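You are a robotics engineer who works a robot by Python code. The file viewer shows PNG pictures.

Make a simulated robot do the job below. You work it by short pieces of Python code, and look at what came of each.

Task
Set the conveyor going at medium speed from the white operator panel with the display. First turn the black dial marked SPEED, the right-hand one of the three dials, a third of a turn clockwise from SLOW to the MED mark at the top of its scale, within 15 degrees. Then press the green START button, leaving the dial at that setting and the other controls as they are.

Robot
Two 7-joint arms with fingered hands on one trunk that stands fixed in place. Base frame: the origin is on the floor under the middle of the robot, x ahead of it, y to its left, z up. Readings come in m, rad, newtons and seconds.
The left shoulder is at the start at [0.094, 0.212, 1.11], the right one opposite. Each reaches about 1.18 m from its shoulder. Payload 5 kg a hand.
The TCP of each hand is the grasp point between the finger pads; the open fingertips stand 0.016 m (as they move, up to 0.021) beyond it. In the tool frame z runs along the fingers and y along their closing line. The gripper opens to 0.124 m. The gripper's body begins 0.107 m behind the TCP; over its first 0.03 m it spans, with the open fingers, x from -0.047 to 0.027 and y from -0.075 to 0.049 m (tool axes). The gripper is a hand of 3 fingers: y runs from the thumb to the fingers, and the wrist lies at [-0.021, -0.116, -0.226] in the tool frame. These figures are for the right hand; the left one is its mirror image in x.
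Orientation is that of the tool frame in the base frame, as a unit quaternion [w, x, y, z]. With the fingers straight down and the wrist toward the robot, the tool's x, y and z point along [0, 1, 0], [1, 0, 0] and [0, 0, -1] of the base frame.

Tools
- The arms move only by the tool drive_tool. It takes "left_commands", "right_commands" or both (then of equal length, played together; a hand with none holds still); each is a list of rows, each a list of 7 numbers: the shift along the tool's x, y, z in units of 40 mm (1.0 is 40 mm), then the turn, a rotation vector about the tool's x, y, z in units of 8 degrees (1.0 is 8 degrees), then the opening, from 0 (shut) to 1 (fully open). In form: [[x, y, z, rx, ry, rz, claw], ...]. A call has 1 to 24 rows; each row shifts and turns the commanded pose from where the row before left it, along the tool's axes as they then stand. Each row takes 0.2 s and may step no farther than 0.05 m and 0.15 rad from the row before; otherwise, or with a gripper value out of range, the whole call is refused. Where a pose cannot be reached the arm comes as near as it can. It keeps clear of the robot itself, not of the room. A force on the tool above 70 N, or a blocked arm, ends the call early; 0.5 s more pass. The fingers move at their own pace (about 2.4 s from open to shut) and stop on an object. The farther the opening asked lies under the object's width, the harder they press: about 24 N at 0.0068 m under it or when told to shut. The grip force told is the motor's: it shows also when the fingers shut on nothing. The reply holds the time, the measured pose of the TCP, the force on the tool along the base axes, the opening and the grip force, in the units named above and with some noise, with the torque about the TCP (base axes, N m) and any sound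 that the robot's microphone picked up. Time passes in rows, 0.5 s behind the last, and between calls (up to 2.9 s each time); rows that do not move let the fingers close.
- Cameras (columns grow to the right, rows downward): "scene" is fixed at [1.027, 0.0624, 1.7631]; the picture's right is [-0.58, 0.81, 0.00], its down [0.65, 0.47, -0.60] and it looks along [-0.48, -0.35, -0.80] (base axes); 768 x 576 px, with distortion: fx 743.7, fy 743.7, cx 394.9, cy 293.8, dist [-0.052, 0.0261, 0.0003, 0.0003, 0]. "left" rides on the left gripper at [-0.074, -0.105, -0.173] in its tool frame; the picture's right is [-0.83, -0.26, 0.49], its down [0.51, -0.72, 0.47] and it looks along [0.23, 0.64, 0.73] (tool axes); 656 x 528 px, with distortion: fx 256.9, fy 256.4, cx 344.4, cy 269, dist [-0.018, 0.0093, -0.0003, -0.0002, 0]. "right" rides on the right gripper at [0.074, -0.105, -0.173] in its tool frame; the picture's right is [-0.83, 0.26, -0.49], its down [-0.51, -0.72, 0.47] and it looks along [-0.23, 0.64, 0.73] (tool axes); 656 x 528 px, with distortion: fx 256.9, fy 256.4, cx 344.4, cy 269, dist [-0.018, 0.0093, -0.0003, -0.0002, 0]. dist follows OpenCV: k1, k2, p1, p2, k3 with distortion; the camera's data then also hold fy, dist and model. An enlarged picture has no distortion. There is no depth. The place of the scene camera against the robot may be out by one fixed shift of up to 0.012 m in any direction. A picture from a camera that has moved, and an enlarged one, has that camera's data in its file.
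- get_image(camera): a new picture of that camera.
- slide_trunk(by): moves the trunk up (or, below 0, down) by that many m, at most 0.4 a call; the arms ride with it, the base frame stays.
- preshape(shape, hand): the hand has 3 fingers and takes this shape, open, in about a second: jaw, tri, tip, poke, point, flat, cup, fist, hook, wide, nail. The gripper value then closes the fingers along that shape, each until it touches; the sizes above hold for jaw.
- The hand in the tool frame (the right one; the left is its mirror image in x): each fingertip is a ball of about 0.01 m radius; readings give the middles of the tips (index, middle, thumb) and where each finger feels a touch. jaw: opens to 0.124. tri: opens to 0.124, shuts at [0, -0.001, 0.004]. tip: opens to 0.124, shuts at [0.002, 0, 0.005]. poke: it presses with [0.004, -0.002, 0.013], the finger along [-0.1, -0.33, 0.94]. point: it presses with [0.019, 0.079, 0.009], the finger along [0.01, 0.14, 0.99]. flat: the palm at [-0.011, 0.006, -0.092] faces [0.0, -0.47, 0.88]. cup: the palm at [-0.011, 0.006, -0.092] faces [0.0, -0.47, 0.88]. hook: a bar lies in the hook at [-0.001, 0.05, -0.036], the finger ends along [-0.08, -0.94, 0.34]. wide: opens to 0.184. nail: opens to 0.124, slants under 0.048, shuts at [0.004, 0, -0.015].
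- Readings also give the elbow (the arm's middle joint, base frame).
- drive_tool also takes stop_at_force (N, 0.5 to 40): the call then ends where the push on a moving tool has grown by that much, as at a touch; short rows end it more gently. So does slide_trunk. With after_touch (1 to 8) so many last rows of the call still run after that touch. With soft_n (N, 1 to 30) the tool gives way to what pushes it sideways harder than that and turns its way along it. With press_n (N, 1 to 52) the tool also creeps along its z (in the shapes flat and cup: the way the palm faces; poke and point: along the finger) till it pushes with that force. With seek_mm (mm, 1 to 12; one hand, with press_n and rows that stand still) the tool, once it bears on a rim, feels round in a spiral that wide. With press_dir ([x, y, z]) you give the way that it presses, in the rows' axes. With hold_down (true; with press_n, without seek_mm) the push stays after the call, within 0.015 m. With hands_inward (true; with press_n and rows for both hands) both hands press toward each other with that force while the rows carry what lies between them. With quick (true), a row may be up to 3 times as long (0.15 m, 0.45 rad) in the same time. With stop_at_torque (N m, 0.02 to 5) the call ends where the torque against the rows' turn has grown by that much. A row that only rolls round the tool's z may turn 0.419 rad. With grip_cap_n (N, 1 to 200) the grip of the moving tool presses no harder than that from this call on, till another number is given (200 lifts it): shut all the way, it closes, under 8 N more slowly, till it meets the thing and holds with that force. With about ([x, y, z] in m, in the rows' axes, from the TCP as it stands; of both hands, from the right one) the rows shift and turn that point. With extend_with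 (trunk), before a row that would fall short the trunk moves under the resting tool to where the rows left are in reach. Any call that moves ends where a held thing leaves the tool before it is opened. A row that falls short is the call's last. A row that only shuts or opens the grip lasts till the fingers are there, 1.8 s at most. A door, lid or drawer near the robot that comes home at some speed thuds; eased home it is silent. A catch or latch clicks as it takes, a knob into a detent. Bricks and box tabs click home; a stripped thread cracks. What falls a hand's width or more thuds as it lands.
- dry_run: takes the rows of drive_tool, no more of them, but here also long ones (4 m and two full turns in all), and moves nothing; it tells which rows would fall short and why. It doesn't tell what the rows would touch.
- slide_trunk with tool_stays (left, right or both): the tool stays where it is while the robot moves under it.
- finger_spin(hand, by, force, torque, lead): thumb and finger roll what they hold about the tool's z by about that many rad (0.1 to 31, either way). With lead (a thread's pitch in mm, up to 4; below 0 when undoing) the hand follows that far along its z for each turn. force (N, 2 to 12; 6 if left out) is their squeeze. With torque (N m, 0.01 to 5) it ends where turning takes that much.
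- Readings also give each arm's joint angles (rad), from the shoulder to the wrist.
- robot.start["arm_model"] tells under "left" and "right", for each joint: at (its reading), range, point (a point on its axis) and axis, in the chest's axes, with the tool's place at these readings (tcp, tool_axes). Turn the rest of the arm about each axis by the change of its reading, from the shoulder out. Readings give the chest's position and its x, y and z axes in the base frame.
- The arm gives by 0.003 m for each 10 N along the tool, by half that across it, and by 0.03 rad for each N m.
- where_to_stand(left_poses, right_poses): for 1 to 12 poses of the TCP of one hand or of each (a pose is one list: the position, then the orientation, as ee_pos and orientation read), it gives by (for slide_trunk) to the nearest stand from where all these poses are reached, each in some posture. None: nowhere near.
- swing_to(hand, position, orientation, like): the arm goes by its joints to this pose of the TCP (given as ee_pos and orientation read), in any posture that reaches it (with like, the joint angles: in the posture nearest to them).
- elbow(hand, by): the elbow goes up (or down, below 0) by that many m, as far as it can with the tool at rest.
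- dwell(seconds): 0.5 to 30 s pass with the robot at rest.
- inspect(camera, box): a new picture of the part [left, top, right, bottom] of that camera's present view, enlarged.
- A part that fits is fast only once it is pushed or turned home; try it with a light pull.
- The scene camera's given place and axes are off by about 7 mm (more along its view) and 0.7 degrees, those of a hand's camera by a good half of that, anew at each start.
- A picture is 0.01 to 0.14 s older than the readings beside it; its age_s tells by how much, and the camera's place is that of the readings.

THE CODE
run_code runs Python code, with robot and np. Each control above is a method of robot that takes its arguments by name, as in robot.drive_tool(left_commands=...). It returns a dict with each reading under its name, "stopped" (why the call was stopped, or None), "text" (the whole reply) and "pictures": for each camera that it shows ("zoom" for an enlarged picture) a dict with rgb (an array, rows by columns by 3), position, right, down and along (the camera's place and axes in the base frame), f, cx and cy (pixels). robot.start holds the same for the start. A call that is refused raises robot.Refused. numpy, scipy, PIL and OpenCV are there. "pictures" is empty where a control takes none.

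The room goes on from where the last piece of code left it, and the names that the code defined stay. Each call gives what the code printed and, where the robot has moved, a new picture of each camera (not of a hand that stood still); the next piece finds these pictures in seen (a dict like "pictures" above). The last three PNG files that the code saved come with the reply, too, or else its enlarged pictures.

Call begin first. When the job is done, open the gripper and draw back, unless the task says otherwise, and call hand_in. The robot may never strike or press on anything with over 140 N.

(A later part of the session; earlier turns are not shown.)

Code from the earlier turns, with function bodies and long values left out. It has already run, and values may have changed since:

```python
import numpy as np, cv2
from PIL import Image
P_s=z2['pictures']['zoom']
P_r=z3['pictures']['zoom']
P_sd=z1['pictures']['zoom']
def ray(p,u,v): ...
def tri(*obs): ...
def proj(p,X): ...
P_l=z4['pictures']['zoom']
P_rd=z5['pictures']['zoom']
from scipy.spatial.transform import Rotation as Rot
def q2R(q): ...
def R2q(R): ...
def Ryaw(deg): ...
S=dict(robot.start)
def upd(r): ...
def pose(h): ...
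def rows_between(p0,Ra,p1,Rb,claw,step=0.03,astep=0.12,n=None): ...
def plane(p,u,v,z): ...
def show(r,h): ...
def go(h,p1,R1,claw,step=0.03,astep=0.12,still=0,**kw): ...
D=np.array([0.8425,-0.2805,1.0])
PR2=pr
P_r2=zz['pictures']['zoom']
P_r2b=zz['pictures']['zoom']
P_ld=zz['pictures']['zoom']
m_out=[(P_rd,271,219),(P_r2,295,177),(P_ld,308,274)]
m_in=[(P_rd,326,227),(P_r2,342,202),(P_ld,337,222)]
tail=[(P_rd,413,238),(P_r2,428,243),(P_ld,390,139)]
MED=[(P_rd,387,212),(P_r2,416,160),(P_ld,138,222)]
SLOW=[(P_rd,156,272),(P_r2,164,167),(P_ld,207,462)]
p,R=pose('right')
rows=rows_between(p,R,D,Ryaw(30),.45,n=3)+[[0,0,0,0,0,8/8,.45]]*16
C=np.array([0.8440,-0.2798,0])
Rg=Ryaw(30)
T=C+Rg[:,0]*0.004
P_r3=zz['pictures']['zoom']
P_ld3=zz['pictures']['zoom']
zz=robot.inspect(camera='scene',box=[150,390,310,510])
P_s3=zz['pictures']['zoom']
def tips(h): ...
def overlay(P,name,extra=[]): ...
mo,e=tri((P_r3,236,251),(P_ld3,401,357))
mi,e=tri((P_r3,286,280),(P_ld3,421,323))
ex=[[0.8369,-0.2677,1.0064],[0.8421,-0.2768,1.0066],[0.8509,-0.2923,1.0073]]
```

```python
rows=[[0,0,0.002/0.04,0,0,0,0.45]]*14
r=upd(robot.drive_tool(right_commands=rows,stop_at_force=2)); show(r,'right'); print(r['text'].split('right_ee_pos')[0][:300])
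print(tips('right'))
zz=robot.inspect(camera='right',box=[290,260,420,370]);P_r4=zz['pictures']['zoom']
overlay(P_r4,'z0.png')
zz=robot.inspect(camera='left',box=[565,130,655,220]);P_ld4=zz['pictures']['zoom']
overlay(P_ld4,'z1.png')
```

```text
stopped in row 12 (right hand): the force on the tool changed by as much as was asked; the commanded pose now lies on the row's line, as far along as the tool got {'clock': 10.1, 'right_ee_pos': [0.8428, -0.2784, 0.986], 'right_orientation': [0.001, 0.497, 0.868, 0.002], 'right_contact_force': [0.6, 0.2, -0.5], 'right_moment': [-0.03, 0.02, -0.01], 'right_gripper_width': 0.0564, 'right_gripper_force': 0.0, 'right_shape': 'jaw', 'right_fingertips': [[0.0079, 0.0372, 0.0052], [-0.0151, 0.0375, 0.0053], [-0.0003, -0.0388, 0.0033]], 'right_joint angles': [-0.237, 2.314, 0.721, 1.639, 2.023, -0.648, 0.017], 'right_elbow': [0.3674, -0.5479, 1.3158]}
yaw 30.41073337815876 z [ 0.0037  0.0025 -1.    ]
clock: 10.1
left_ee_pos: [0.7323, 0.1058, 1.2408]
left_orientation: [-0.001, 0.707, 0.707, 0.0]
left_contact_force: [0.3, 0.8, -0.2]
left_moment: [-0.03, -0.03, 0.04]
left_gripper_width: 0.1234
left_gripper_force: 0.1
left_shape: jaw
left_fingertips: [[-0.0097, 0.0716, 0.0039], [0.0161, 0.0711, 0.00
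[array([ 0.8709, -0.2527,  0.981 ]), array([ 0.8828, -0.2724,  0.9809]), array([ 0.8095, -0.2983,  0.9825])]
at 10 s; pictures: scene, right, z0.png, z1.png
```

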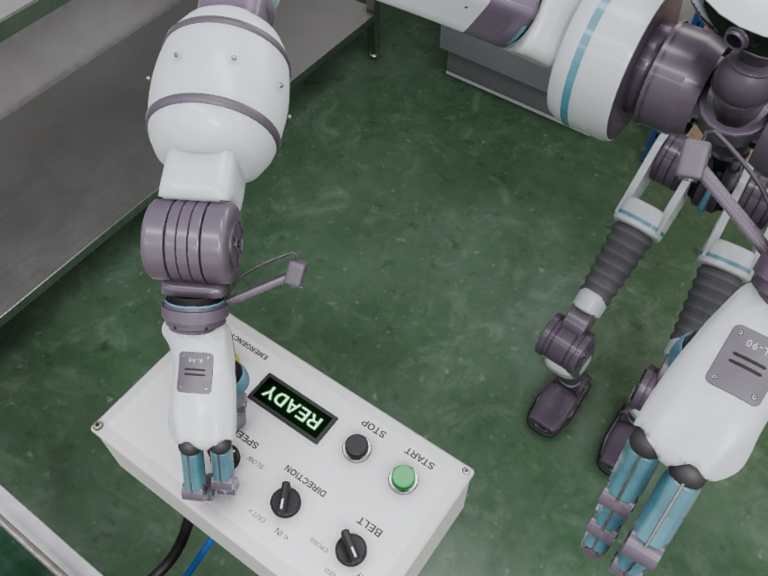

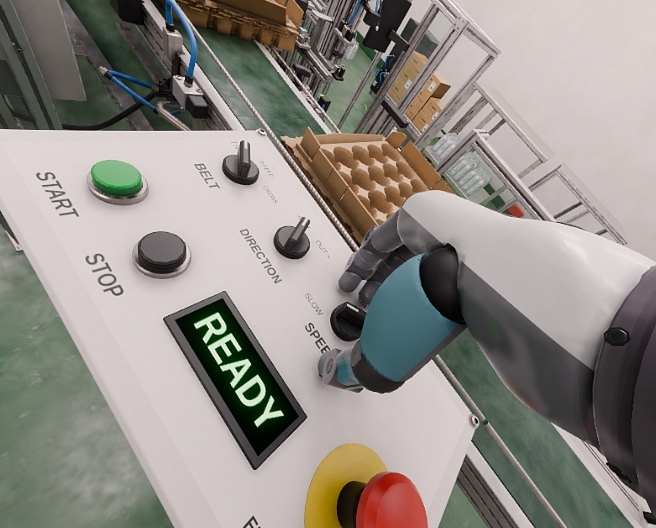

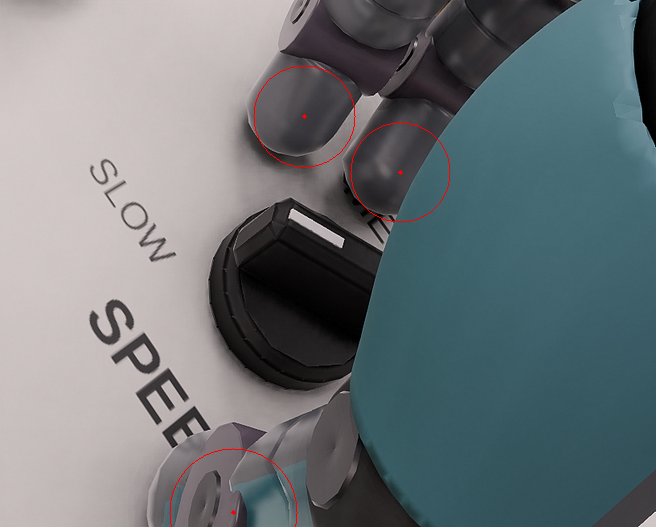

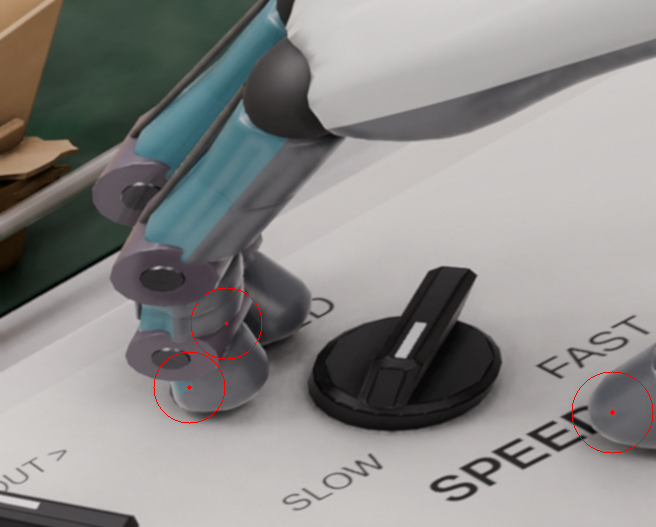

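```python
p,R=pose('right')
print('tcp from cam',P_r4['position']-R@np.array([0.074,-0.105,-0.173]),p)
r=go('right',[p[0],p[1],0.996],Rg,0.45,step=0.005,still=2)
from scipy.optimize import least_squares
obs={'m_out':[(P_rd,271,219),(P_r2,295,177),(P_r3,236,251),(P_r4,290,214)],
'm_in':[(P_rd,326,227),(P_r2,342,202),(P_r3,286,280),(P_r4,343,243)],
'tail':[(P_rd,413,238),(P_r2,428,243)],
'MED':[(P_rd,387,212),(P_r2,416,160)],
'SLOW':[(P_rd,156,272),(P_r2,164,167),(P_r3,91,248),(P_r4,133,211)],
'FAST':[(P_rd,408,416),(P_r2,336,421)],
'SPEED':[(P_rd,241,389),(P_r2,181,342)],
'green':[(P_r,174,169),(P_r2b,278,234),(seen['right'],116,175)],
'screwFL':[(P_r,262,52),(P_r2b,557,87),(seen['right'],261.5,131.5)],
'screwNL':[(P_r,32,180),(P_r2b,45,179)],
'screwFR':[(P_r,622,271),(PR2,403,420),(seen['right'],475,421)],
}
names=list(obs)
def adj(P,x):
    Q=dict(P);M=np.stack([P['right'],P['down'],P['along']],1)
    Q['position']=P['position']+M@x[:3];M=M@Rot.from_rotvec(x[3:6]).as_matrix()
    Q['right'],Q['down'],Q['along']=M.T;return Q
tip3=[np.array([0.8702,-0.251,1.0014]),np.array([0.8821,-0.2703,1.001])]
def res(x):
    out=list(x[:3]/0.003)+list(x[3:6]/0.005)
    for i,n in enumerate(names):
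        X=x[6+3*i:9+3*i]
        for P,u,v in obs[n]:
            out+=list((proj(adj(P,x),X)-[u,v])/P['f']/0.004)
        if n in('MED','SLOW','FAST','SPEED'): out.append((X[2]-0.9715)/0.002)
    for t,uv in zip(tip3,[(295,110),(391,165)]): out+=list((proj(adj(P_r3,x),t)-uv)/P_r3['f']/0.005)
    return np.array(out)
x0=np.concatenate([np.zeros(6)]+[tri(*obs[n])[0] for n in names])
s=least_squares(res,x0); XR=s.x[:6]; print(XR,np.abs(s.fun).max())
PT={n:s.x[6+3*i:9+3*i] for i,n in enumerate(names)}
for n in names: print(n,PT[n],tri(*obs[n])[0])
print('centre',(PT['m_out']+PT['tail'])/2,(PT['MED']+PT['SLOW']+PT['FAST'])/3)
d=PT['m_out']-PT['tail'];print(np.degrees(np.arctan2(d[1],d[0])))
d=PT['screwFL']-PT['screwNL'];print(np.degrees(np.arctan2(d[1],d[0])))
```

```text
tcp from cam [ 0.8419 -0.278   0.9851] [ 0.8428 -0.2784  0.986 ]
None {'clock': 11.2, 'right_ee_pos': [0.8426, -0.2774, 0.9953], 'right_orientation': [-0.001, 0.501, 0.865, -0.003], 'right_contact_force': [0.4, 0.4, -0.8], 'right_mean force': [0.18, -0.54, 0.54], 'right_moment': [0.03, 0.03, 0.01], 'right_gripper_width': 0.0564, 'right_gripper_force': 0.2, 'right_shape': 'jaw', 'right_fingertips': [[0.0079, 0.0372, 0.0052], [-0.0151, 0.0375, 0.0053], [-0.0003, -0.0388, 0.0033]], 'right_joint angles': [-0.223, 2.321, 0.721, 1.634, 2.03, -0.668, 0.026], 'right_elbow': [0.3686, -0.5471, 1.3192]}
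yaw 29.84172156209985 z [-0.0047 -0.0042 -1.    ]
[ 0.0011 -0.0012  0.0001 -0.0021 -0.0004 -0.0023] 1.351601093356994
m_out [ 0.8458 -0.2665  0.9932] [ 0.8432 -0.2663  0.9954]
m_in [ 0.8505 -0.2759  0.9943] [ 0.8485 -0.2757  0.9956]
tail [ 0.8592 -0.2922  0.997 ] [ 0.8565 -0.2917  0.9996]
MED [ 0.8821 -0.279   0.9715] [ 0.8795 -0.2786  0.9739]
SLOW [ 0.8343 -0.2497  0.9712] [ 0.833  -0.2495  0.9717]
FAST [ 0.8351 -0.3098  0.9712] [ 0.8342 -0.3094  0.9709]
SPEED [ 0.8186 -0.2793  0.9715] [ 0.8166 -0.2788  0.9738]
green [ 0.7557 -0.099   0.9803] [ 0.7548 -0.1001  0.983 ]
screwFL [ 0.9088 -0.0478  0.9709] [ 0.9089 -0.0467  0.9701]
screwNL [ 0.7056 -0.0479  0.9718] [ 0.705  -0.0482  0.9729]
screwFR [ 0.91   -0.4314  0.9695] [ 0.908  -0.4304  0.97  ]
centre [ 0.8525 -0.2793  0.9951] [ 0.8505 -0.2795  0.9713]
117.67692662625657
0.02496602767224513
at 11 s; pictures: scene, right
```

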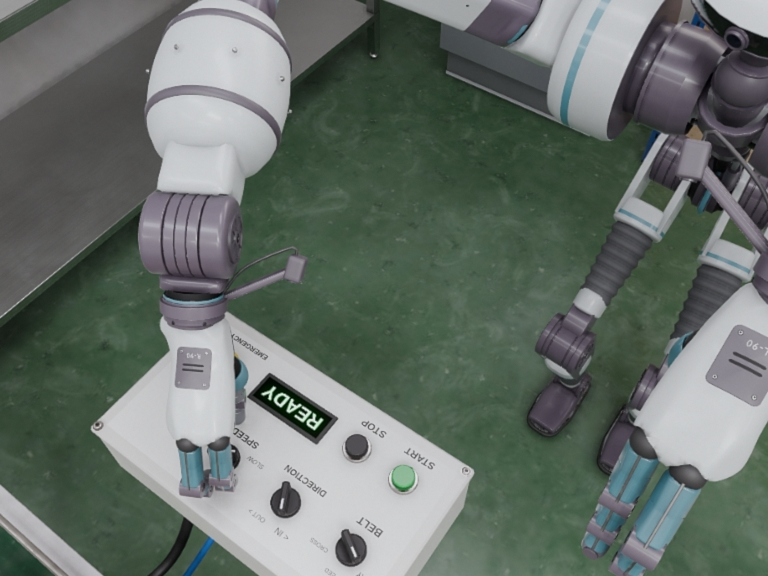

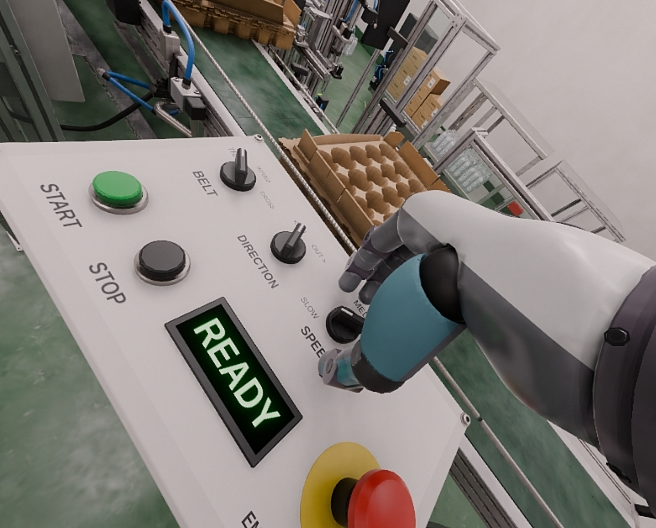

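```python
C=np.array([0.8505,-0.2795,0]); T=C+Rg[:,0]*0.004
r=go('right',[T[0],T[1],0.9940],Rg,0.45,step=0.004,still=2)
r=upd(robot.drive_tool(right_commands=[[0,0,0,0,0,0,0.17]]*4)); show(r,'right')
zz=robot.inspect(camera='right',box=[290,260,420,370]);P_r5=zz['pictures']['zoom']
overlay(P_r5,'z0.png')
zz=robot.inspect(camera='left',box=[565,130,655,220]);P_ld5=zz['pictures']['zoom']
Image.fromarray(P_ld5['rgb']).save('z1.png')
```

```text
None {'clock': 12.1, 'right_ee_pos': [0.8484, -0.2764, 0.9946], 'right_orientation': [0.0, 0.501, 0.866, 0.001], 'right_contact_force': [-0.1, -0.9, 0.5], 'right_mean force': [-0.11, 0.08, 0.01], 'right_moment': [-0.02, 0.0, -0.02], 'right_gripper_width': 0.0565, 'right_gripper_force': 0.1, 'right_shape': 'jaw', 'right_fingertips': [[0.0079, 0.0372, 0.0052], [-0.0151, 0.0375, 0.0053], [-0.0003, -0.0388, 0.0033]], 'right_joint angles': [-0.237, 2.325, 0.73, 1.62, 2.033, -0.661, 0.019], 'right_elbow': [0.3696, -0.5462, 1.3163]}
yaw 29.89930378174179 z [ 0.001   0.0017 -1.    ]
None {'clock': 13.9, 'right_ee_pos': [0.8485, -0.2763, 0.9945], 'right_orientation': [0.0, 0.501, 0.866, 0.001], 'right_contact_force': [-1.1, 0.5, 0.8], 'right_mean force': [-0.14, -0.01, 0.17], 'right_moment': [-0.02, -0.03, -0.01], 'right_gripper_width': 0.0207, 'right_gripper_force': 0.0, 'right_shape': 'jaw', 'right_fingertips': [[0.0083, 0.0208, 0.006], [-0.0151, 0.0194, 0.0041], [0.0002, -0.0208, 0.0028]], 'right_joint angles': [-0.236, 2.325, 0.73, 1.62, 2.033, -0.661, 0.019], 'right_elbow': [0.3674, -0.5459, 1.3187]}
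yaw 29.89930378174179 z [ 0.001   0.0017 -1.    ]
at 14 s; pictures: scene, right, z0.png, z1.png
```

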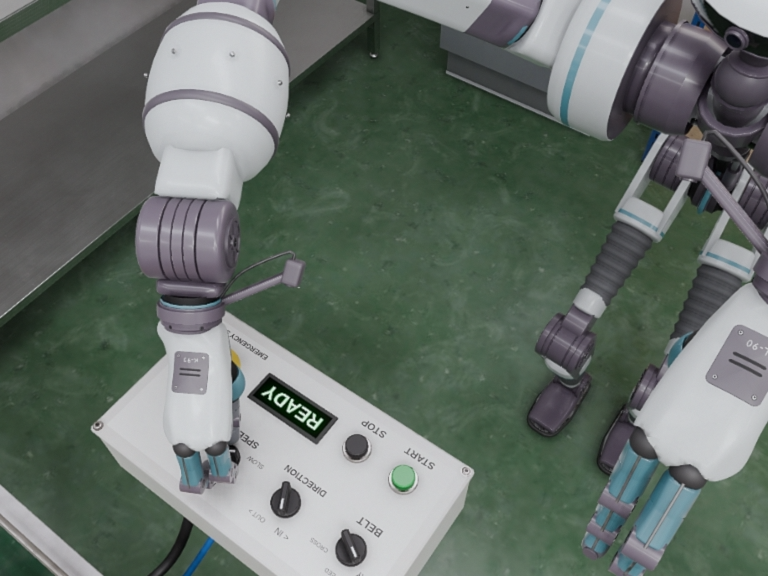

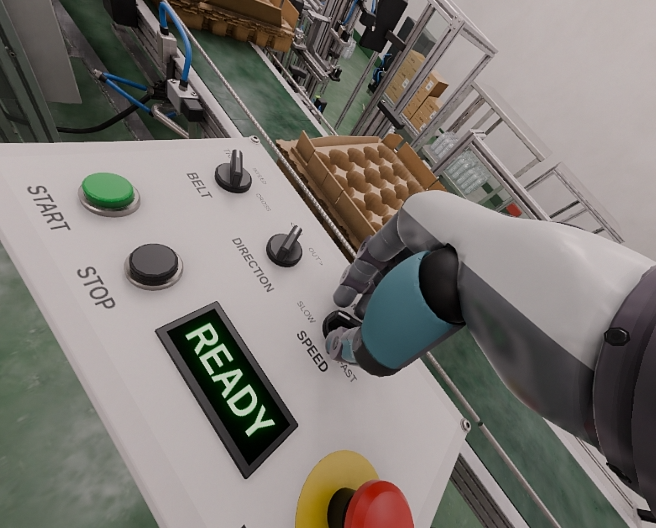

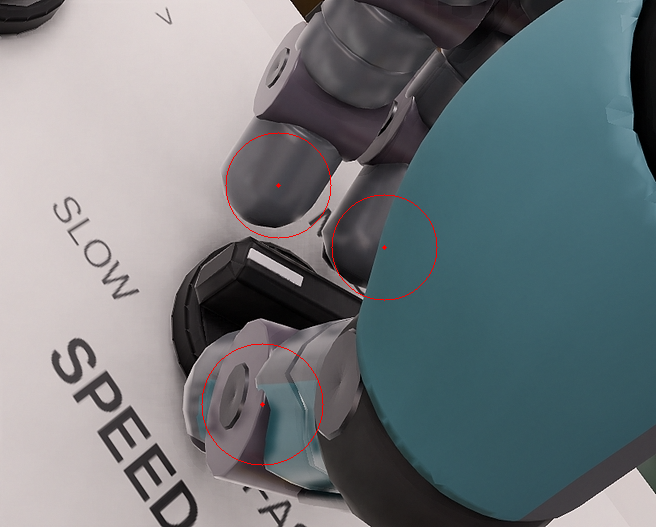

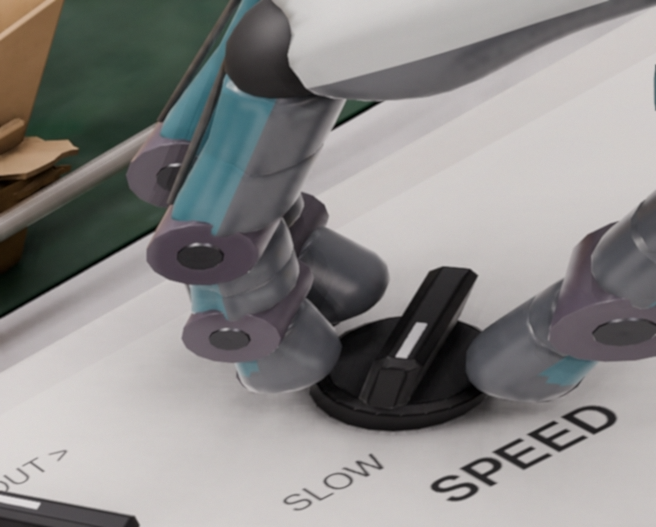

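```python
r=upd(robot.drive_tool(right_commands=[[0,0,0,0,0,0,0.0]]*5,grip_cap_n=12)); show(r,'right')
print(r['text'].split('right_ee_pos')[1])
def looks():
    global P_rz,P_lz,P_sz
    P_rz=robot.inspect(camera='right',box=[290,260,420,370])['pictures']['zoom']
    Image.fromarray(P_rz['rgb']).save('z0.png')
    P_lz=robot.inspect(camera='left',box=[565,130,655,220])['pictures']['zoom']
    Image.fromarray(P_lz['rgb']).save('z1.png')
    P_sz=robot.inspect(camera='scene',box=[170,410,290,500])['pictures']['zoom']
    Image.fromarray(P_sz['rgb']).save('z2.png')
looks()
```

```text
None {'clock': 15.9, 'right_ee_pos': [0.8488, -0.276, 0.9944], 'right_orientation': [0.001, 0.501, 0.866, 0.001], 'right_contact_force': [0.8, 0.7, 0.2], 'right_mean force': [0.77, 0.42, 0.22], 'right_moment': [0.01, -0.05, -0.02], 'right_gripper_width': 0.005, 'right_gripper_force': 11.3, 'right_shape': 'jaw', 'right_fingertips': [[0.0089, 0.0106, 0.0051], [-0.0158, 0.0114, 0.0042], [0.0003, -0.0131, 0.0032]], 'right_touch': [[0.0079, 0.0039, 0.0052], [-0.0162, 0.0033, 0.0041], [-0.0001, -0.0046, 0.0025]], 'right_joint angles': [-0.237, 2.325, 0.73, 1.62, 2.033, -0.66, 0.021], 'right_elbow': [0.3674, -0.5459, 1.3187]}
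yaw 29.89941047097735 z [ 0.0027  0.0007 -1.    ]
: [0.8488, -0.276, 0.9944]
right_orientation: [0.001, 0.501, 0.866, 0.001]
right_contact_force: [0.8, 0.7, 0.2]
right_mean force: [0.77, 0.42, 0.22]
right_moment: [0.01, -0.05, -0.02]
right_gripper_width: 0.005
right_gripper_force: 11.3
right_shape: jaw
right_fingertips: [[0.0089, 0.0106, 0.0051], [-0.0158, 0.0114, 0.0042], [0.0003, -0.0131, 0.0032]]
right_touch: [[0.0079, 0.0039, 0.0052], [-0.0162, 0.0033, 0.0041], [-0.0001, -0.0046, 0.0025]]
right_joint angles: [-0.237, 2.325, 0.73, 1.62, 2.033, -0.66, 0.021]
right_elbow: [0.3674, -0.5459, 1.3187]
right joints allow a turn about the tool's z of: [2.094, -1.745]
trunk travel left (down, up): [-0.3, 0.263]
chest position: [0.0778, 0.0006, 1.1224]
chest axes: [[0.8194, -0.0001, -0.5733], [0.0, 1.0, -0.0001], [0.5733, 0.0001, 0.8194]]
at 16 s; pictures: scene, right, z0.png, z1.png, z2.png
```

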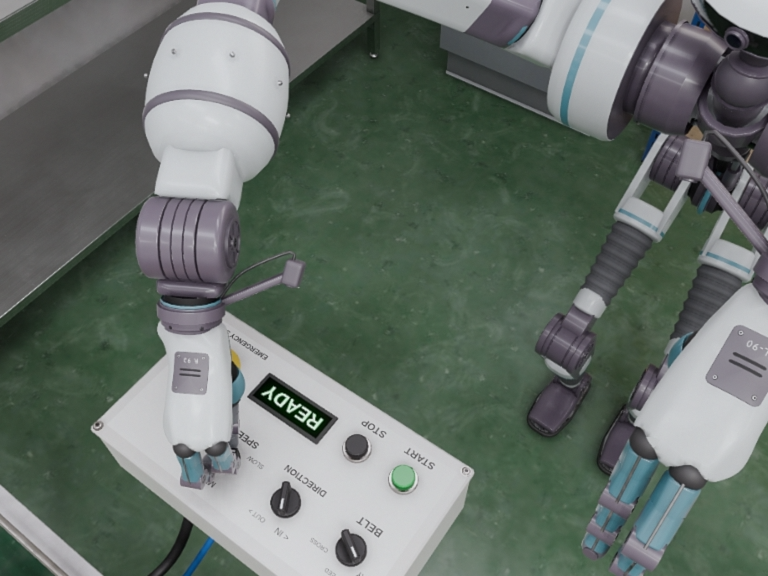

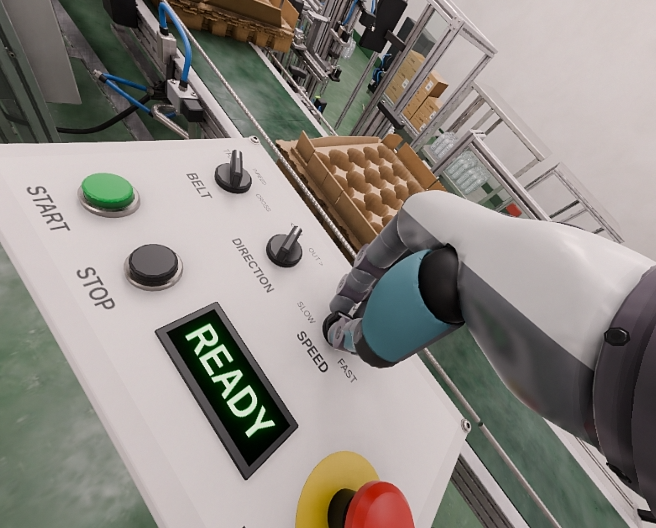

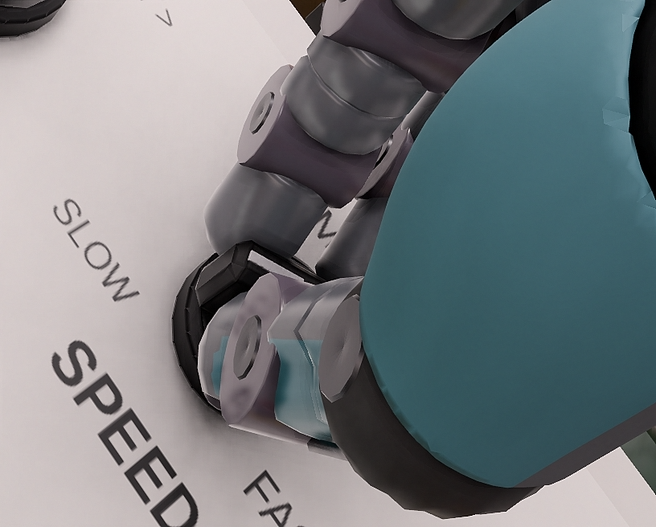

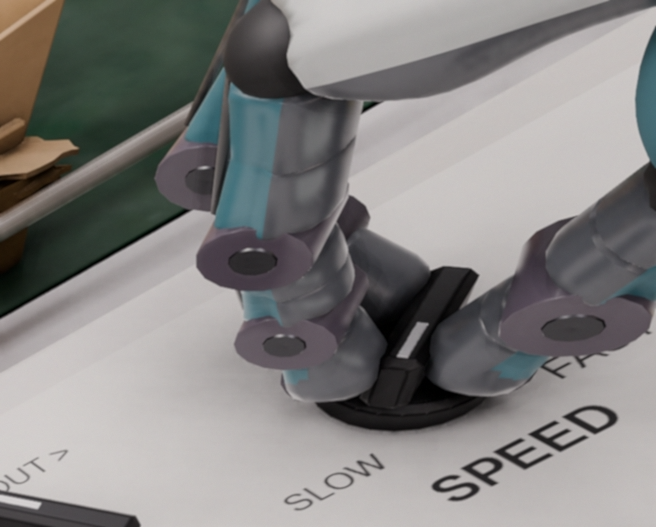

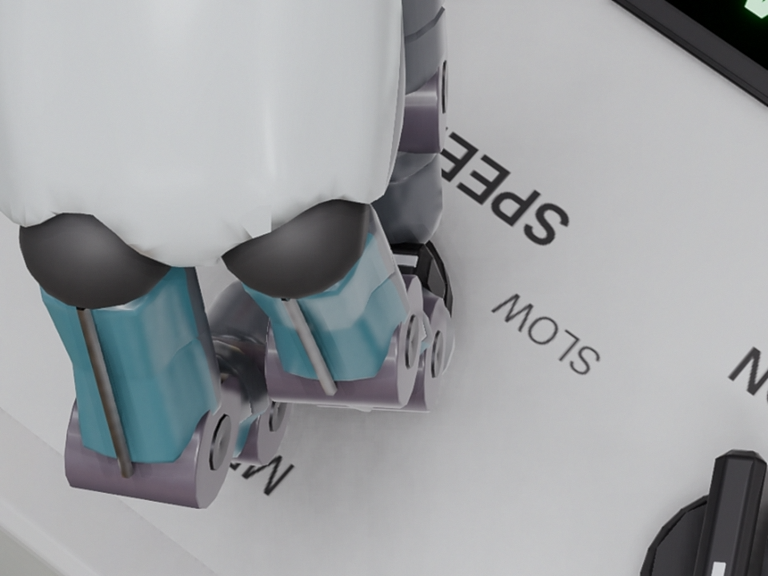

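```python
AB=[-0.004,-0.0004,0]
r=upd(robot.drive_tool(right_commands=[[0,0,0,0,0,4/8,0.0]]*10+[[0,0,0,0,0,0,0]]*3,about=AB,stop_at_torque=0.6)); show(r,'right')
print(r['text'].split('right_elbow')[1])
looks()
```

```text
None {'clock': 18.6, 'right_ee_pos': [0.8502, -0.2755, 0.9946], 'right_orientation': [0.002, 0.766, 0.643, 0.001], 'right_contact_force': [2.2, 2.5, -0.8], 'right_mean force': [1.99, 2.04, -0.07], 'right_moment': [0.02, -0.06, 0.04], 'right_gripper_width': 0.0049, 'right_gripper_force': 11.4, 'right_shape': 'jaw', 'right_fingertips': [[0.0081, 0.01, 0.0049], [-0.0164, 0.0126, 0.005], [0.0003, -0.0131, 0.0032]], 'right_touch': [[0.0069, 0.0032, 0.0062], [-0.0173, 0.0044, 0.0049], [0.0002, -0.0054, 0.0032]], 'right_joint angles': [-0.171, 2.435, 0.66, 1.735, 1.48, -0.838, 1.175], 'right_elbow': [0.3773, -0.5059, 1.3608]}
yaw -9.977955008078142 z [ 0.0041 -0.0018 -1.    ]
: [0.3773, -0.5059, 1.3608]
right joints allow a turn about the tool's z of: [1.396, -2.269]
trunk travel left (down, up): [-0.3, 0.263]
chest position: [0.0781, 0.0011, 1.122]
chest axes: [[0.82, -0.0001, -0.5723], [0.0, 1.0, -0.0003], [0.5723, 0.0002, 0.82]]
at 19 s; pictures: scene, right, z0.png, z1.png, z2.png
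```

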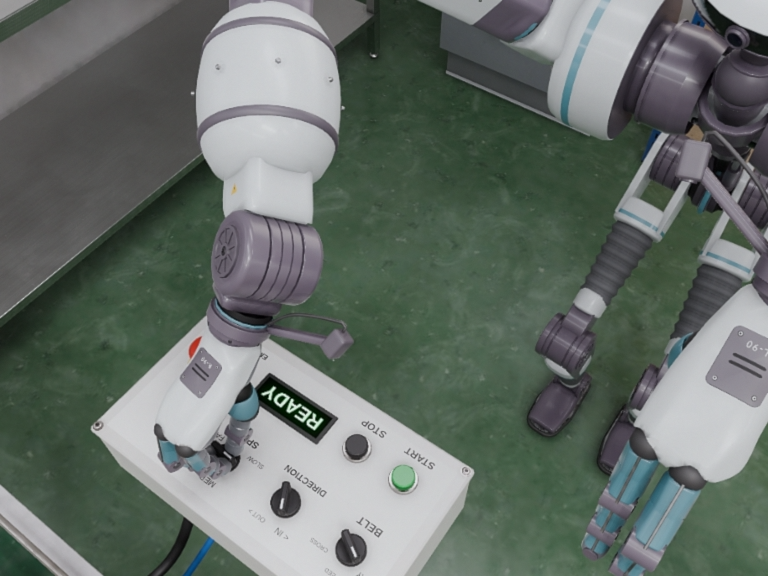

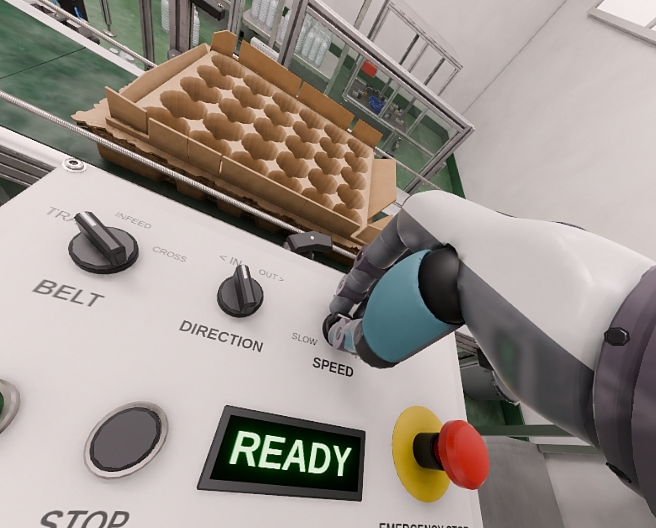

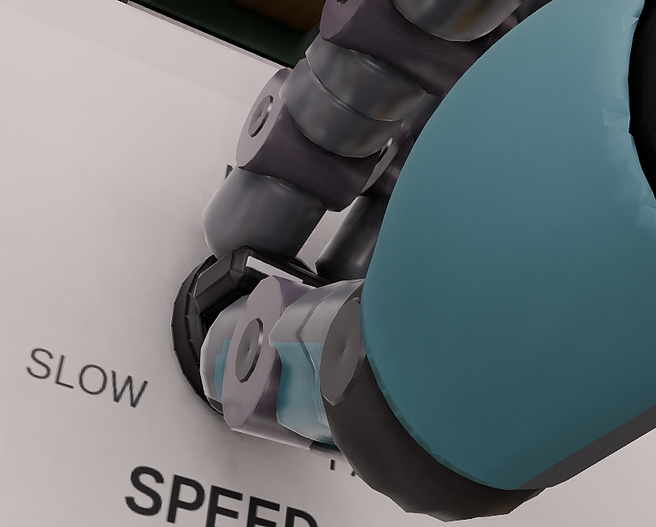

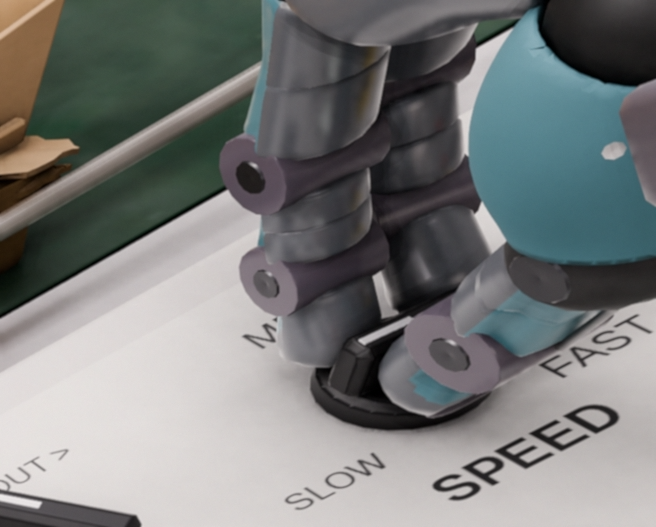

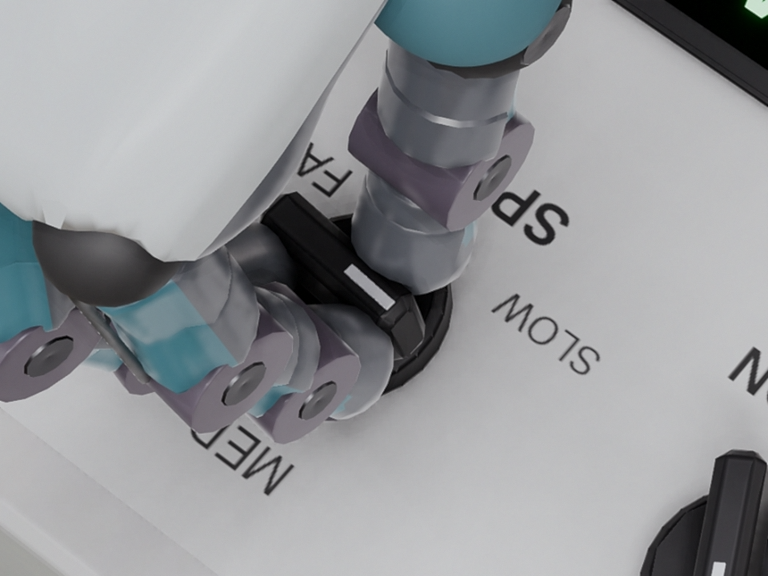

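```python
print(robot.dry_run(right_commands=[[0,0,0,0,0,4/8,0.0]]*22)['text'])
r=upd(robot.drive_tool(right_commands=[[0,0,0,0,0,4/8,0.0]]*10+[[0,0,0,0,0,0,0]]*3,about=AB,stop_at_torque=0.6)); show(r,'right')
print(r['text'].split('right_elbow')[1])
looks()
print(robot.dry_run(right_commands=[[0,0,0,0,0,4/8,0.0]]*12)['text'])
```

```text
right hand would fall short: row 22 (row 22: joint 2, 6 at its end (1 is at the shoulder); short by 0.001 m and 0.07 rad; another posture of the arm reaches the last pose; with extend_with the robot looks for a place from which the rows are in reach)
right fingertips at the last pose, as now bent (base frame): [[0.857, -0.287, 0.99], [0.833, -0.286, 0.99], [0.852, -0.263, 0.992]]
None {'clock': 21.3, 'right_ee_pos': [0.8536, -0.277, 0.9954], 'right_orientation': [0.001, 0.939, 0.343, 0.001], 'right_contact_force': [5.7, -1.7, 0.2], 'right_mean force': [4.17, -1.33, 0.86], 'right_moment': [-0.01, -0.04, 0.04], 'right_gripper_width': 0.0042, 'right_gripper_force': 11.7, 'right_shape': 'jaw', 'right_fingertips': [[0.0081, 0.01, 0.0049], [-0.0154, 0.0135, 0.0047], [0.0003, -0.0131, 0.0032]], 'right_touch': [[0.0072, 0.004, 0.006], [-0.0159, 0.005, 0.0041], [0.0007, -0.0055, 0.0029]], 'right_joint angles': [-0.365, 2.477, 0.939, 1.655, 1.365, -1.422, 1.789], 'right_elbow': [0.4329, -0.4841, 1.3139]}
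yaw -49.86738841383145 z [ 0.0026 -0.0012 -1.    ]
: [0.4329, -0.4841, 1.3139]
right joints allow a turn about the tool's z of: [0.698, -2.967]
trunk travel left (down, up): [-0.3, 0.263]
chest position: [0.0784, 0.0002, 1.1206]
chest axes: [[0.8191, 0.0001, -0.5736], [0.0, 1.0, 0.0001], [0.5736, -0.0001, 0.8191]]
right hand would fall short: row 12 (row 12: joint 2, 6 at its end (1 is at the shoulder); short by 0.001 m and 0.07 rad; another posture of the arm reaches the last pose; with extend_with the robot looks for a place from which the rows are in reach)
right fingertips at the last pose, as now bent (base frame): [[0.859, -0.288, 0.99], [0.836, -0.288, 0.99], [0.855, -0.264, 0.992]]
at 21 s; pictures: scene, right, z0.png, z1.png, z2.png
```

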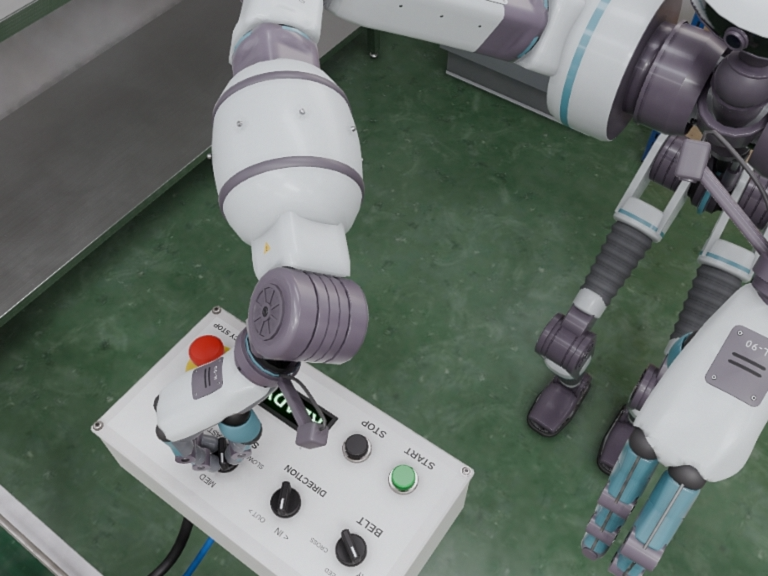

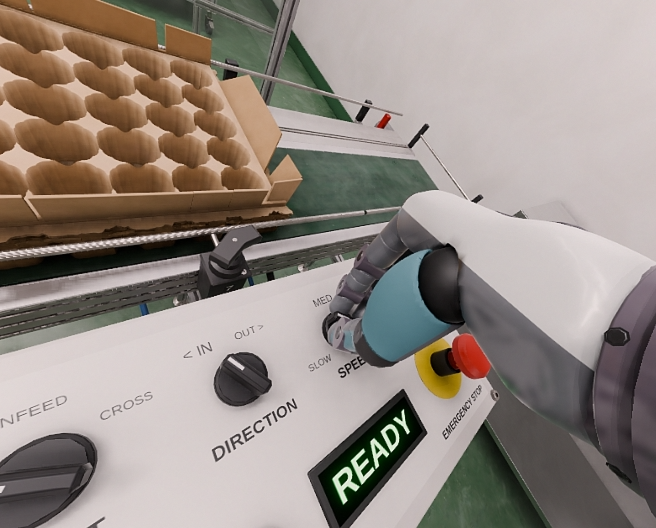

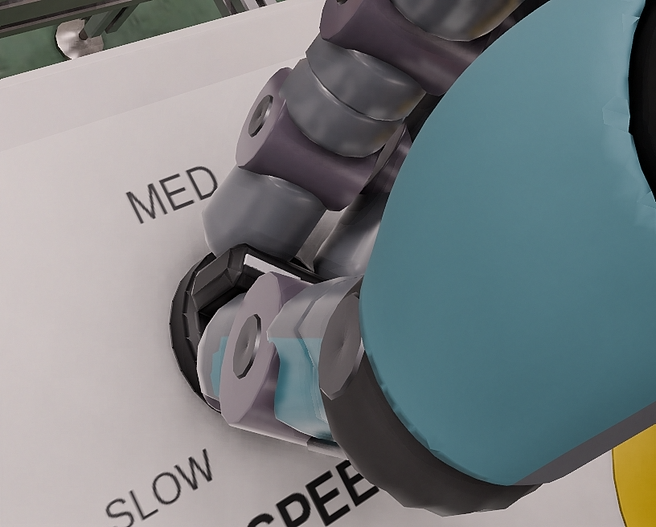

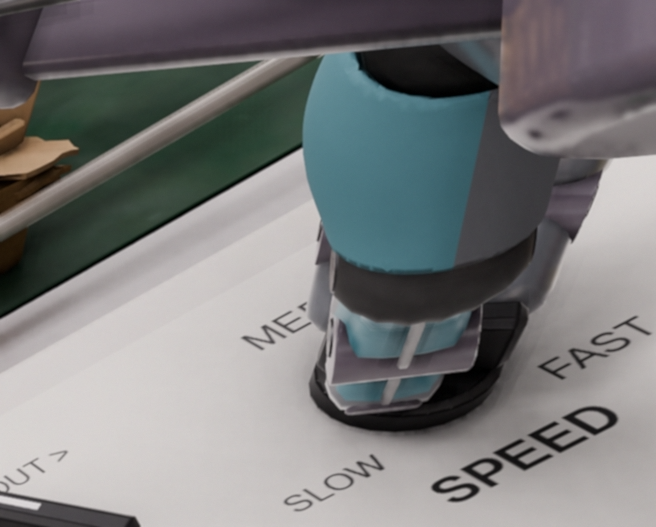

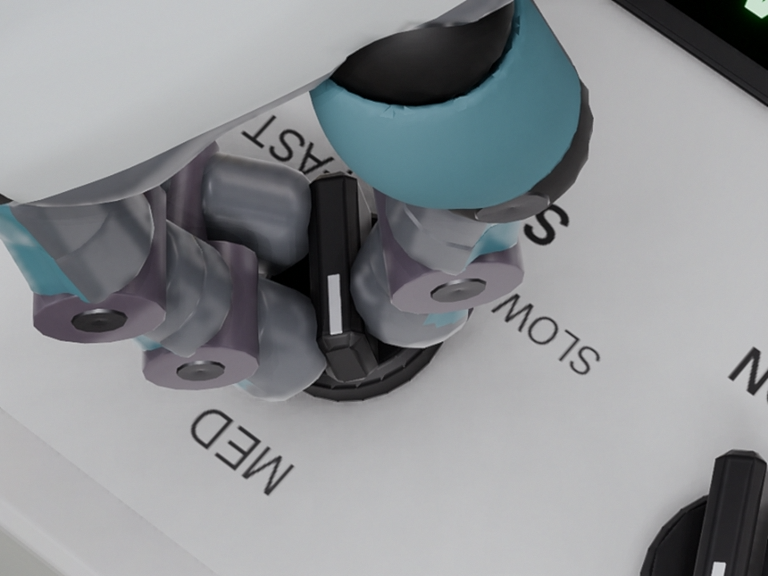

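```python
def ang(P,a,b,z=0.995):
    d=plane(P,*a,z)-plane(P,*b,z); return np.degrees(np.arctan2(d[1],d[0]))
print('start',ang(P_sd,(417,261),(246,251)),'40',ang(P_sd,(392,306),(276,203)),'80',ang(P_sd,(337,333),(332,176)))
print('panel up',ang(P_s,(37,271),(266,50),0.971))
p,R=pose('right')
sh=R.T@np.array([0.0007,-0.0002,-0.0004])/0.04
rows=[[*map(float,sh),0,0,4/8,0.0]]+[[0,0,0,0,0,4/8,0.0]]*8+[[0,0,0,0,0,0,0]]*3
r=upd(robot.drive_tool(right_commands=rows,about=AB,stop_at_torque=0.6)); show(r,'right')
print(r['text'].split('right_elbow')[1])
looks()
```

```text
start 122.03281396256587 40 85.44985369274136 80 45.184747230267185
panel up 0.5477294692051946
None {'clock': 23.8, 'right_ee_pos': [0.8542, -0.2811, 0.9942], 'right_orientation': [-0.001, 0.999, 0.036, 0.001], 'right_contact_force': [0.5, -1.4, 0.9], 'right_mean force': [0.3, -1.21, 0.54], 'right_moment': [-0.01, -0.04, 0.01], 'right_gripper_width': 0.0045, 'right_gripper_force': 12.1, 'right_shape': 'jaw', 'right_fingertips': [[0.0081, 0.01, 0.0049], [-0.015, 0.0137, 0.004], [0.0002, -0.0139, 0.003]], 'right_touch': [[0.0086, 0.003, 0.0056], [-0.0157, 0.0053, 0.0038], [0.0014, -0.0059, 0.0028]], 'right_joint angles': [-0.553, 2.56, 1.161, 1.44, 1.426, -1.855, 2.224], 'right_elbow': [0.4858, -0.4485, 1.2626]}
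yaw -85.87224616836836 z [ 0.0019  0.0021 -1.    ]
: [0.4858, -0.4485, 1.2626]
right joints allow a turn about the tool's z of: [0.0, -3.665]
trunk travel left (down, up): [-0.3, 0.263]
chest position: [0.078, 0.0002, 1.1208]
chest axes: [[0.8194, 0.0001, -0.5732], [0.0, 1.0, 0.0001], [0.5732, -0.0001, 0.8194]]
at 24 s; pictures: scene, right, z0.png, z1.png, z2.png
```

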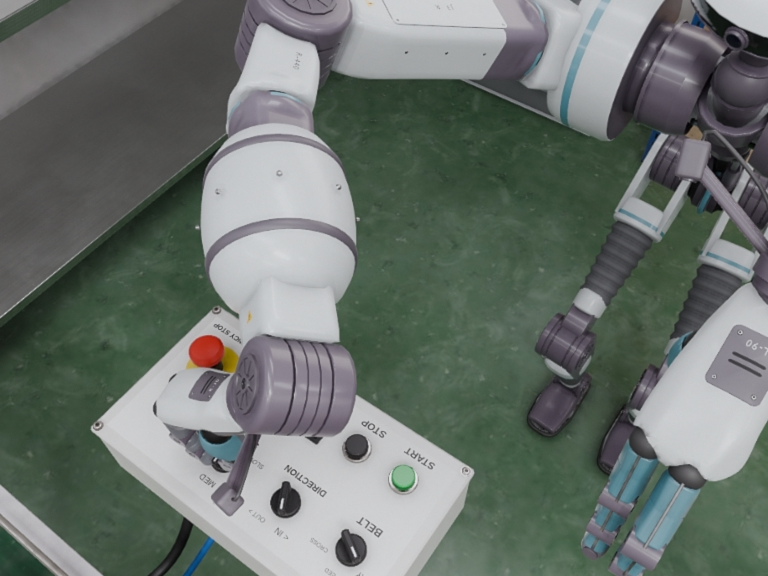

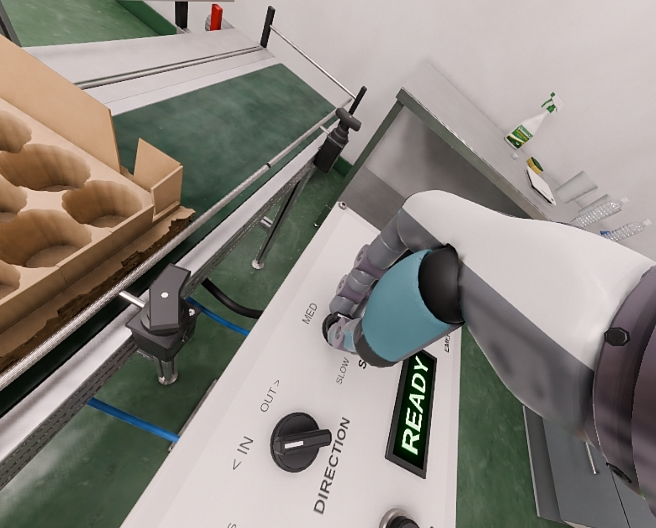

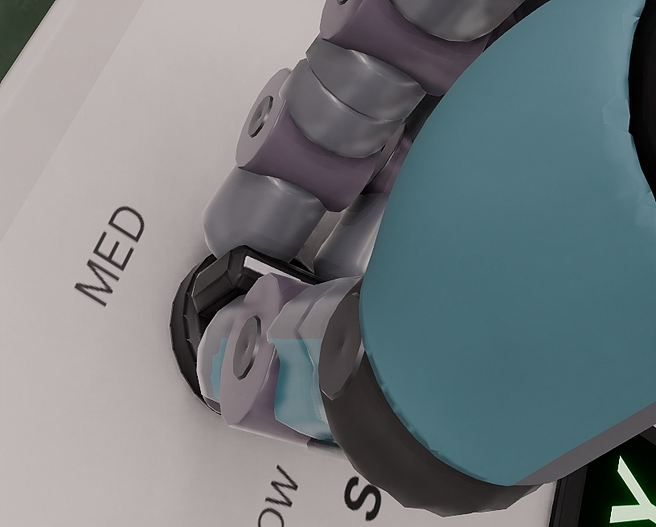

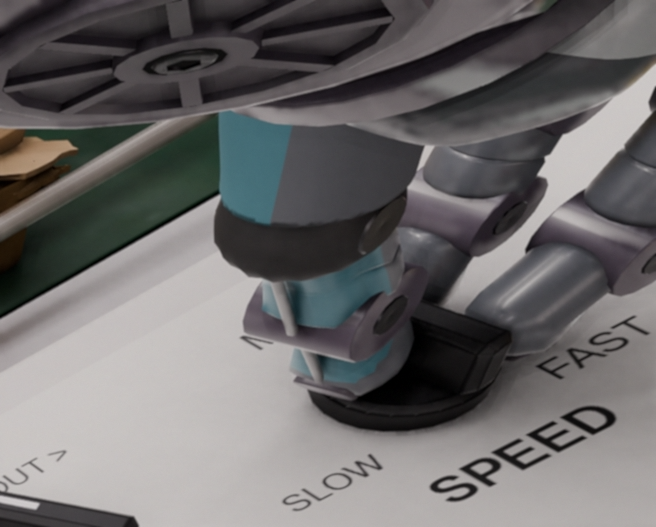

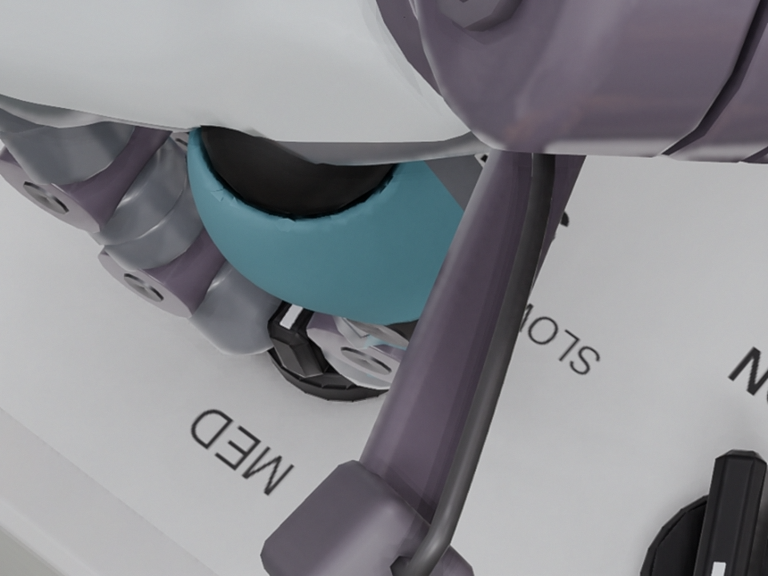

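```python
rows=[[0,0,0,0,0,1.5/8,0.0]]*4
t=robot.dry_run(right_commands=rows)['text'];print(t)
if 'every row' in t:
    r=upd(robot.drive_tool(right_commands=rows+[[0,0,0,0,0,0,0]]*3,about=AB,stop_at_torque=0.6)); show(r,'right')
    print(r['text'].split('right_elbow')[1])
    looks()
```

```text
every row is in reach
right fingertips at the last pose, as now bent (base frame): [[0.862, -0.29, 0.989], [0.839, -0.292, 0.99], [0.855, -0.266, 0.991]]
None {'clock': 25.3, 'right_ee_pos': [0.855, -0.2815, 0.9943], 'right_orientation': [0.0, 1.0, -0.018, 0.002], 'right_contact_force': [2.0, -1.8, 3.9], 'right_mean force': [1.89, -0.75, 2.29], 'right_moment': [-0.02, 0.0, 0.07], 'right_gripper_width': 0.0045, 'right_gripper_force': 12.3, 'right_shape': 'jaw', 'right_fingertips': [[0.0081, 0.01, 0.0049], [-0.0152, 0.0123, 0.0044], [0.0002, -0.0139, 0.003]], 'right_touch': [[0.0069, 0.0042, 0.007], [-0.0155, 0.0047, 0.0041], [0.0007, -0.0057, 0.0033]], 'right_joint angles': [-0.644, 2.559, 1.292, 1.395, 1.374, -1.972, 2.29], 'right_elbow': [0.4943, -0.4473, 1.2314]}
yaw -92.0624170945604 z [ 0.004  -0.0001 -1.    ]
: [0.4943, -0.4473, 1.2314]
right joints allow a turn about the tool's z of: [0.0, -3.665]
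trunk travel left (down, up): [-0.3, 0.263]
chest position: [0.0777, -0.0004, 1.1219]
chest axes: [[0.82, 0.0, -0.5724], [0.0, 1.0, 0.0001], [0.5724, -0.0001, 0.82]]
at 25 s; pictures: scene, right, z0.png, z1.png, z2.png
```

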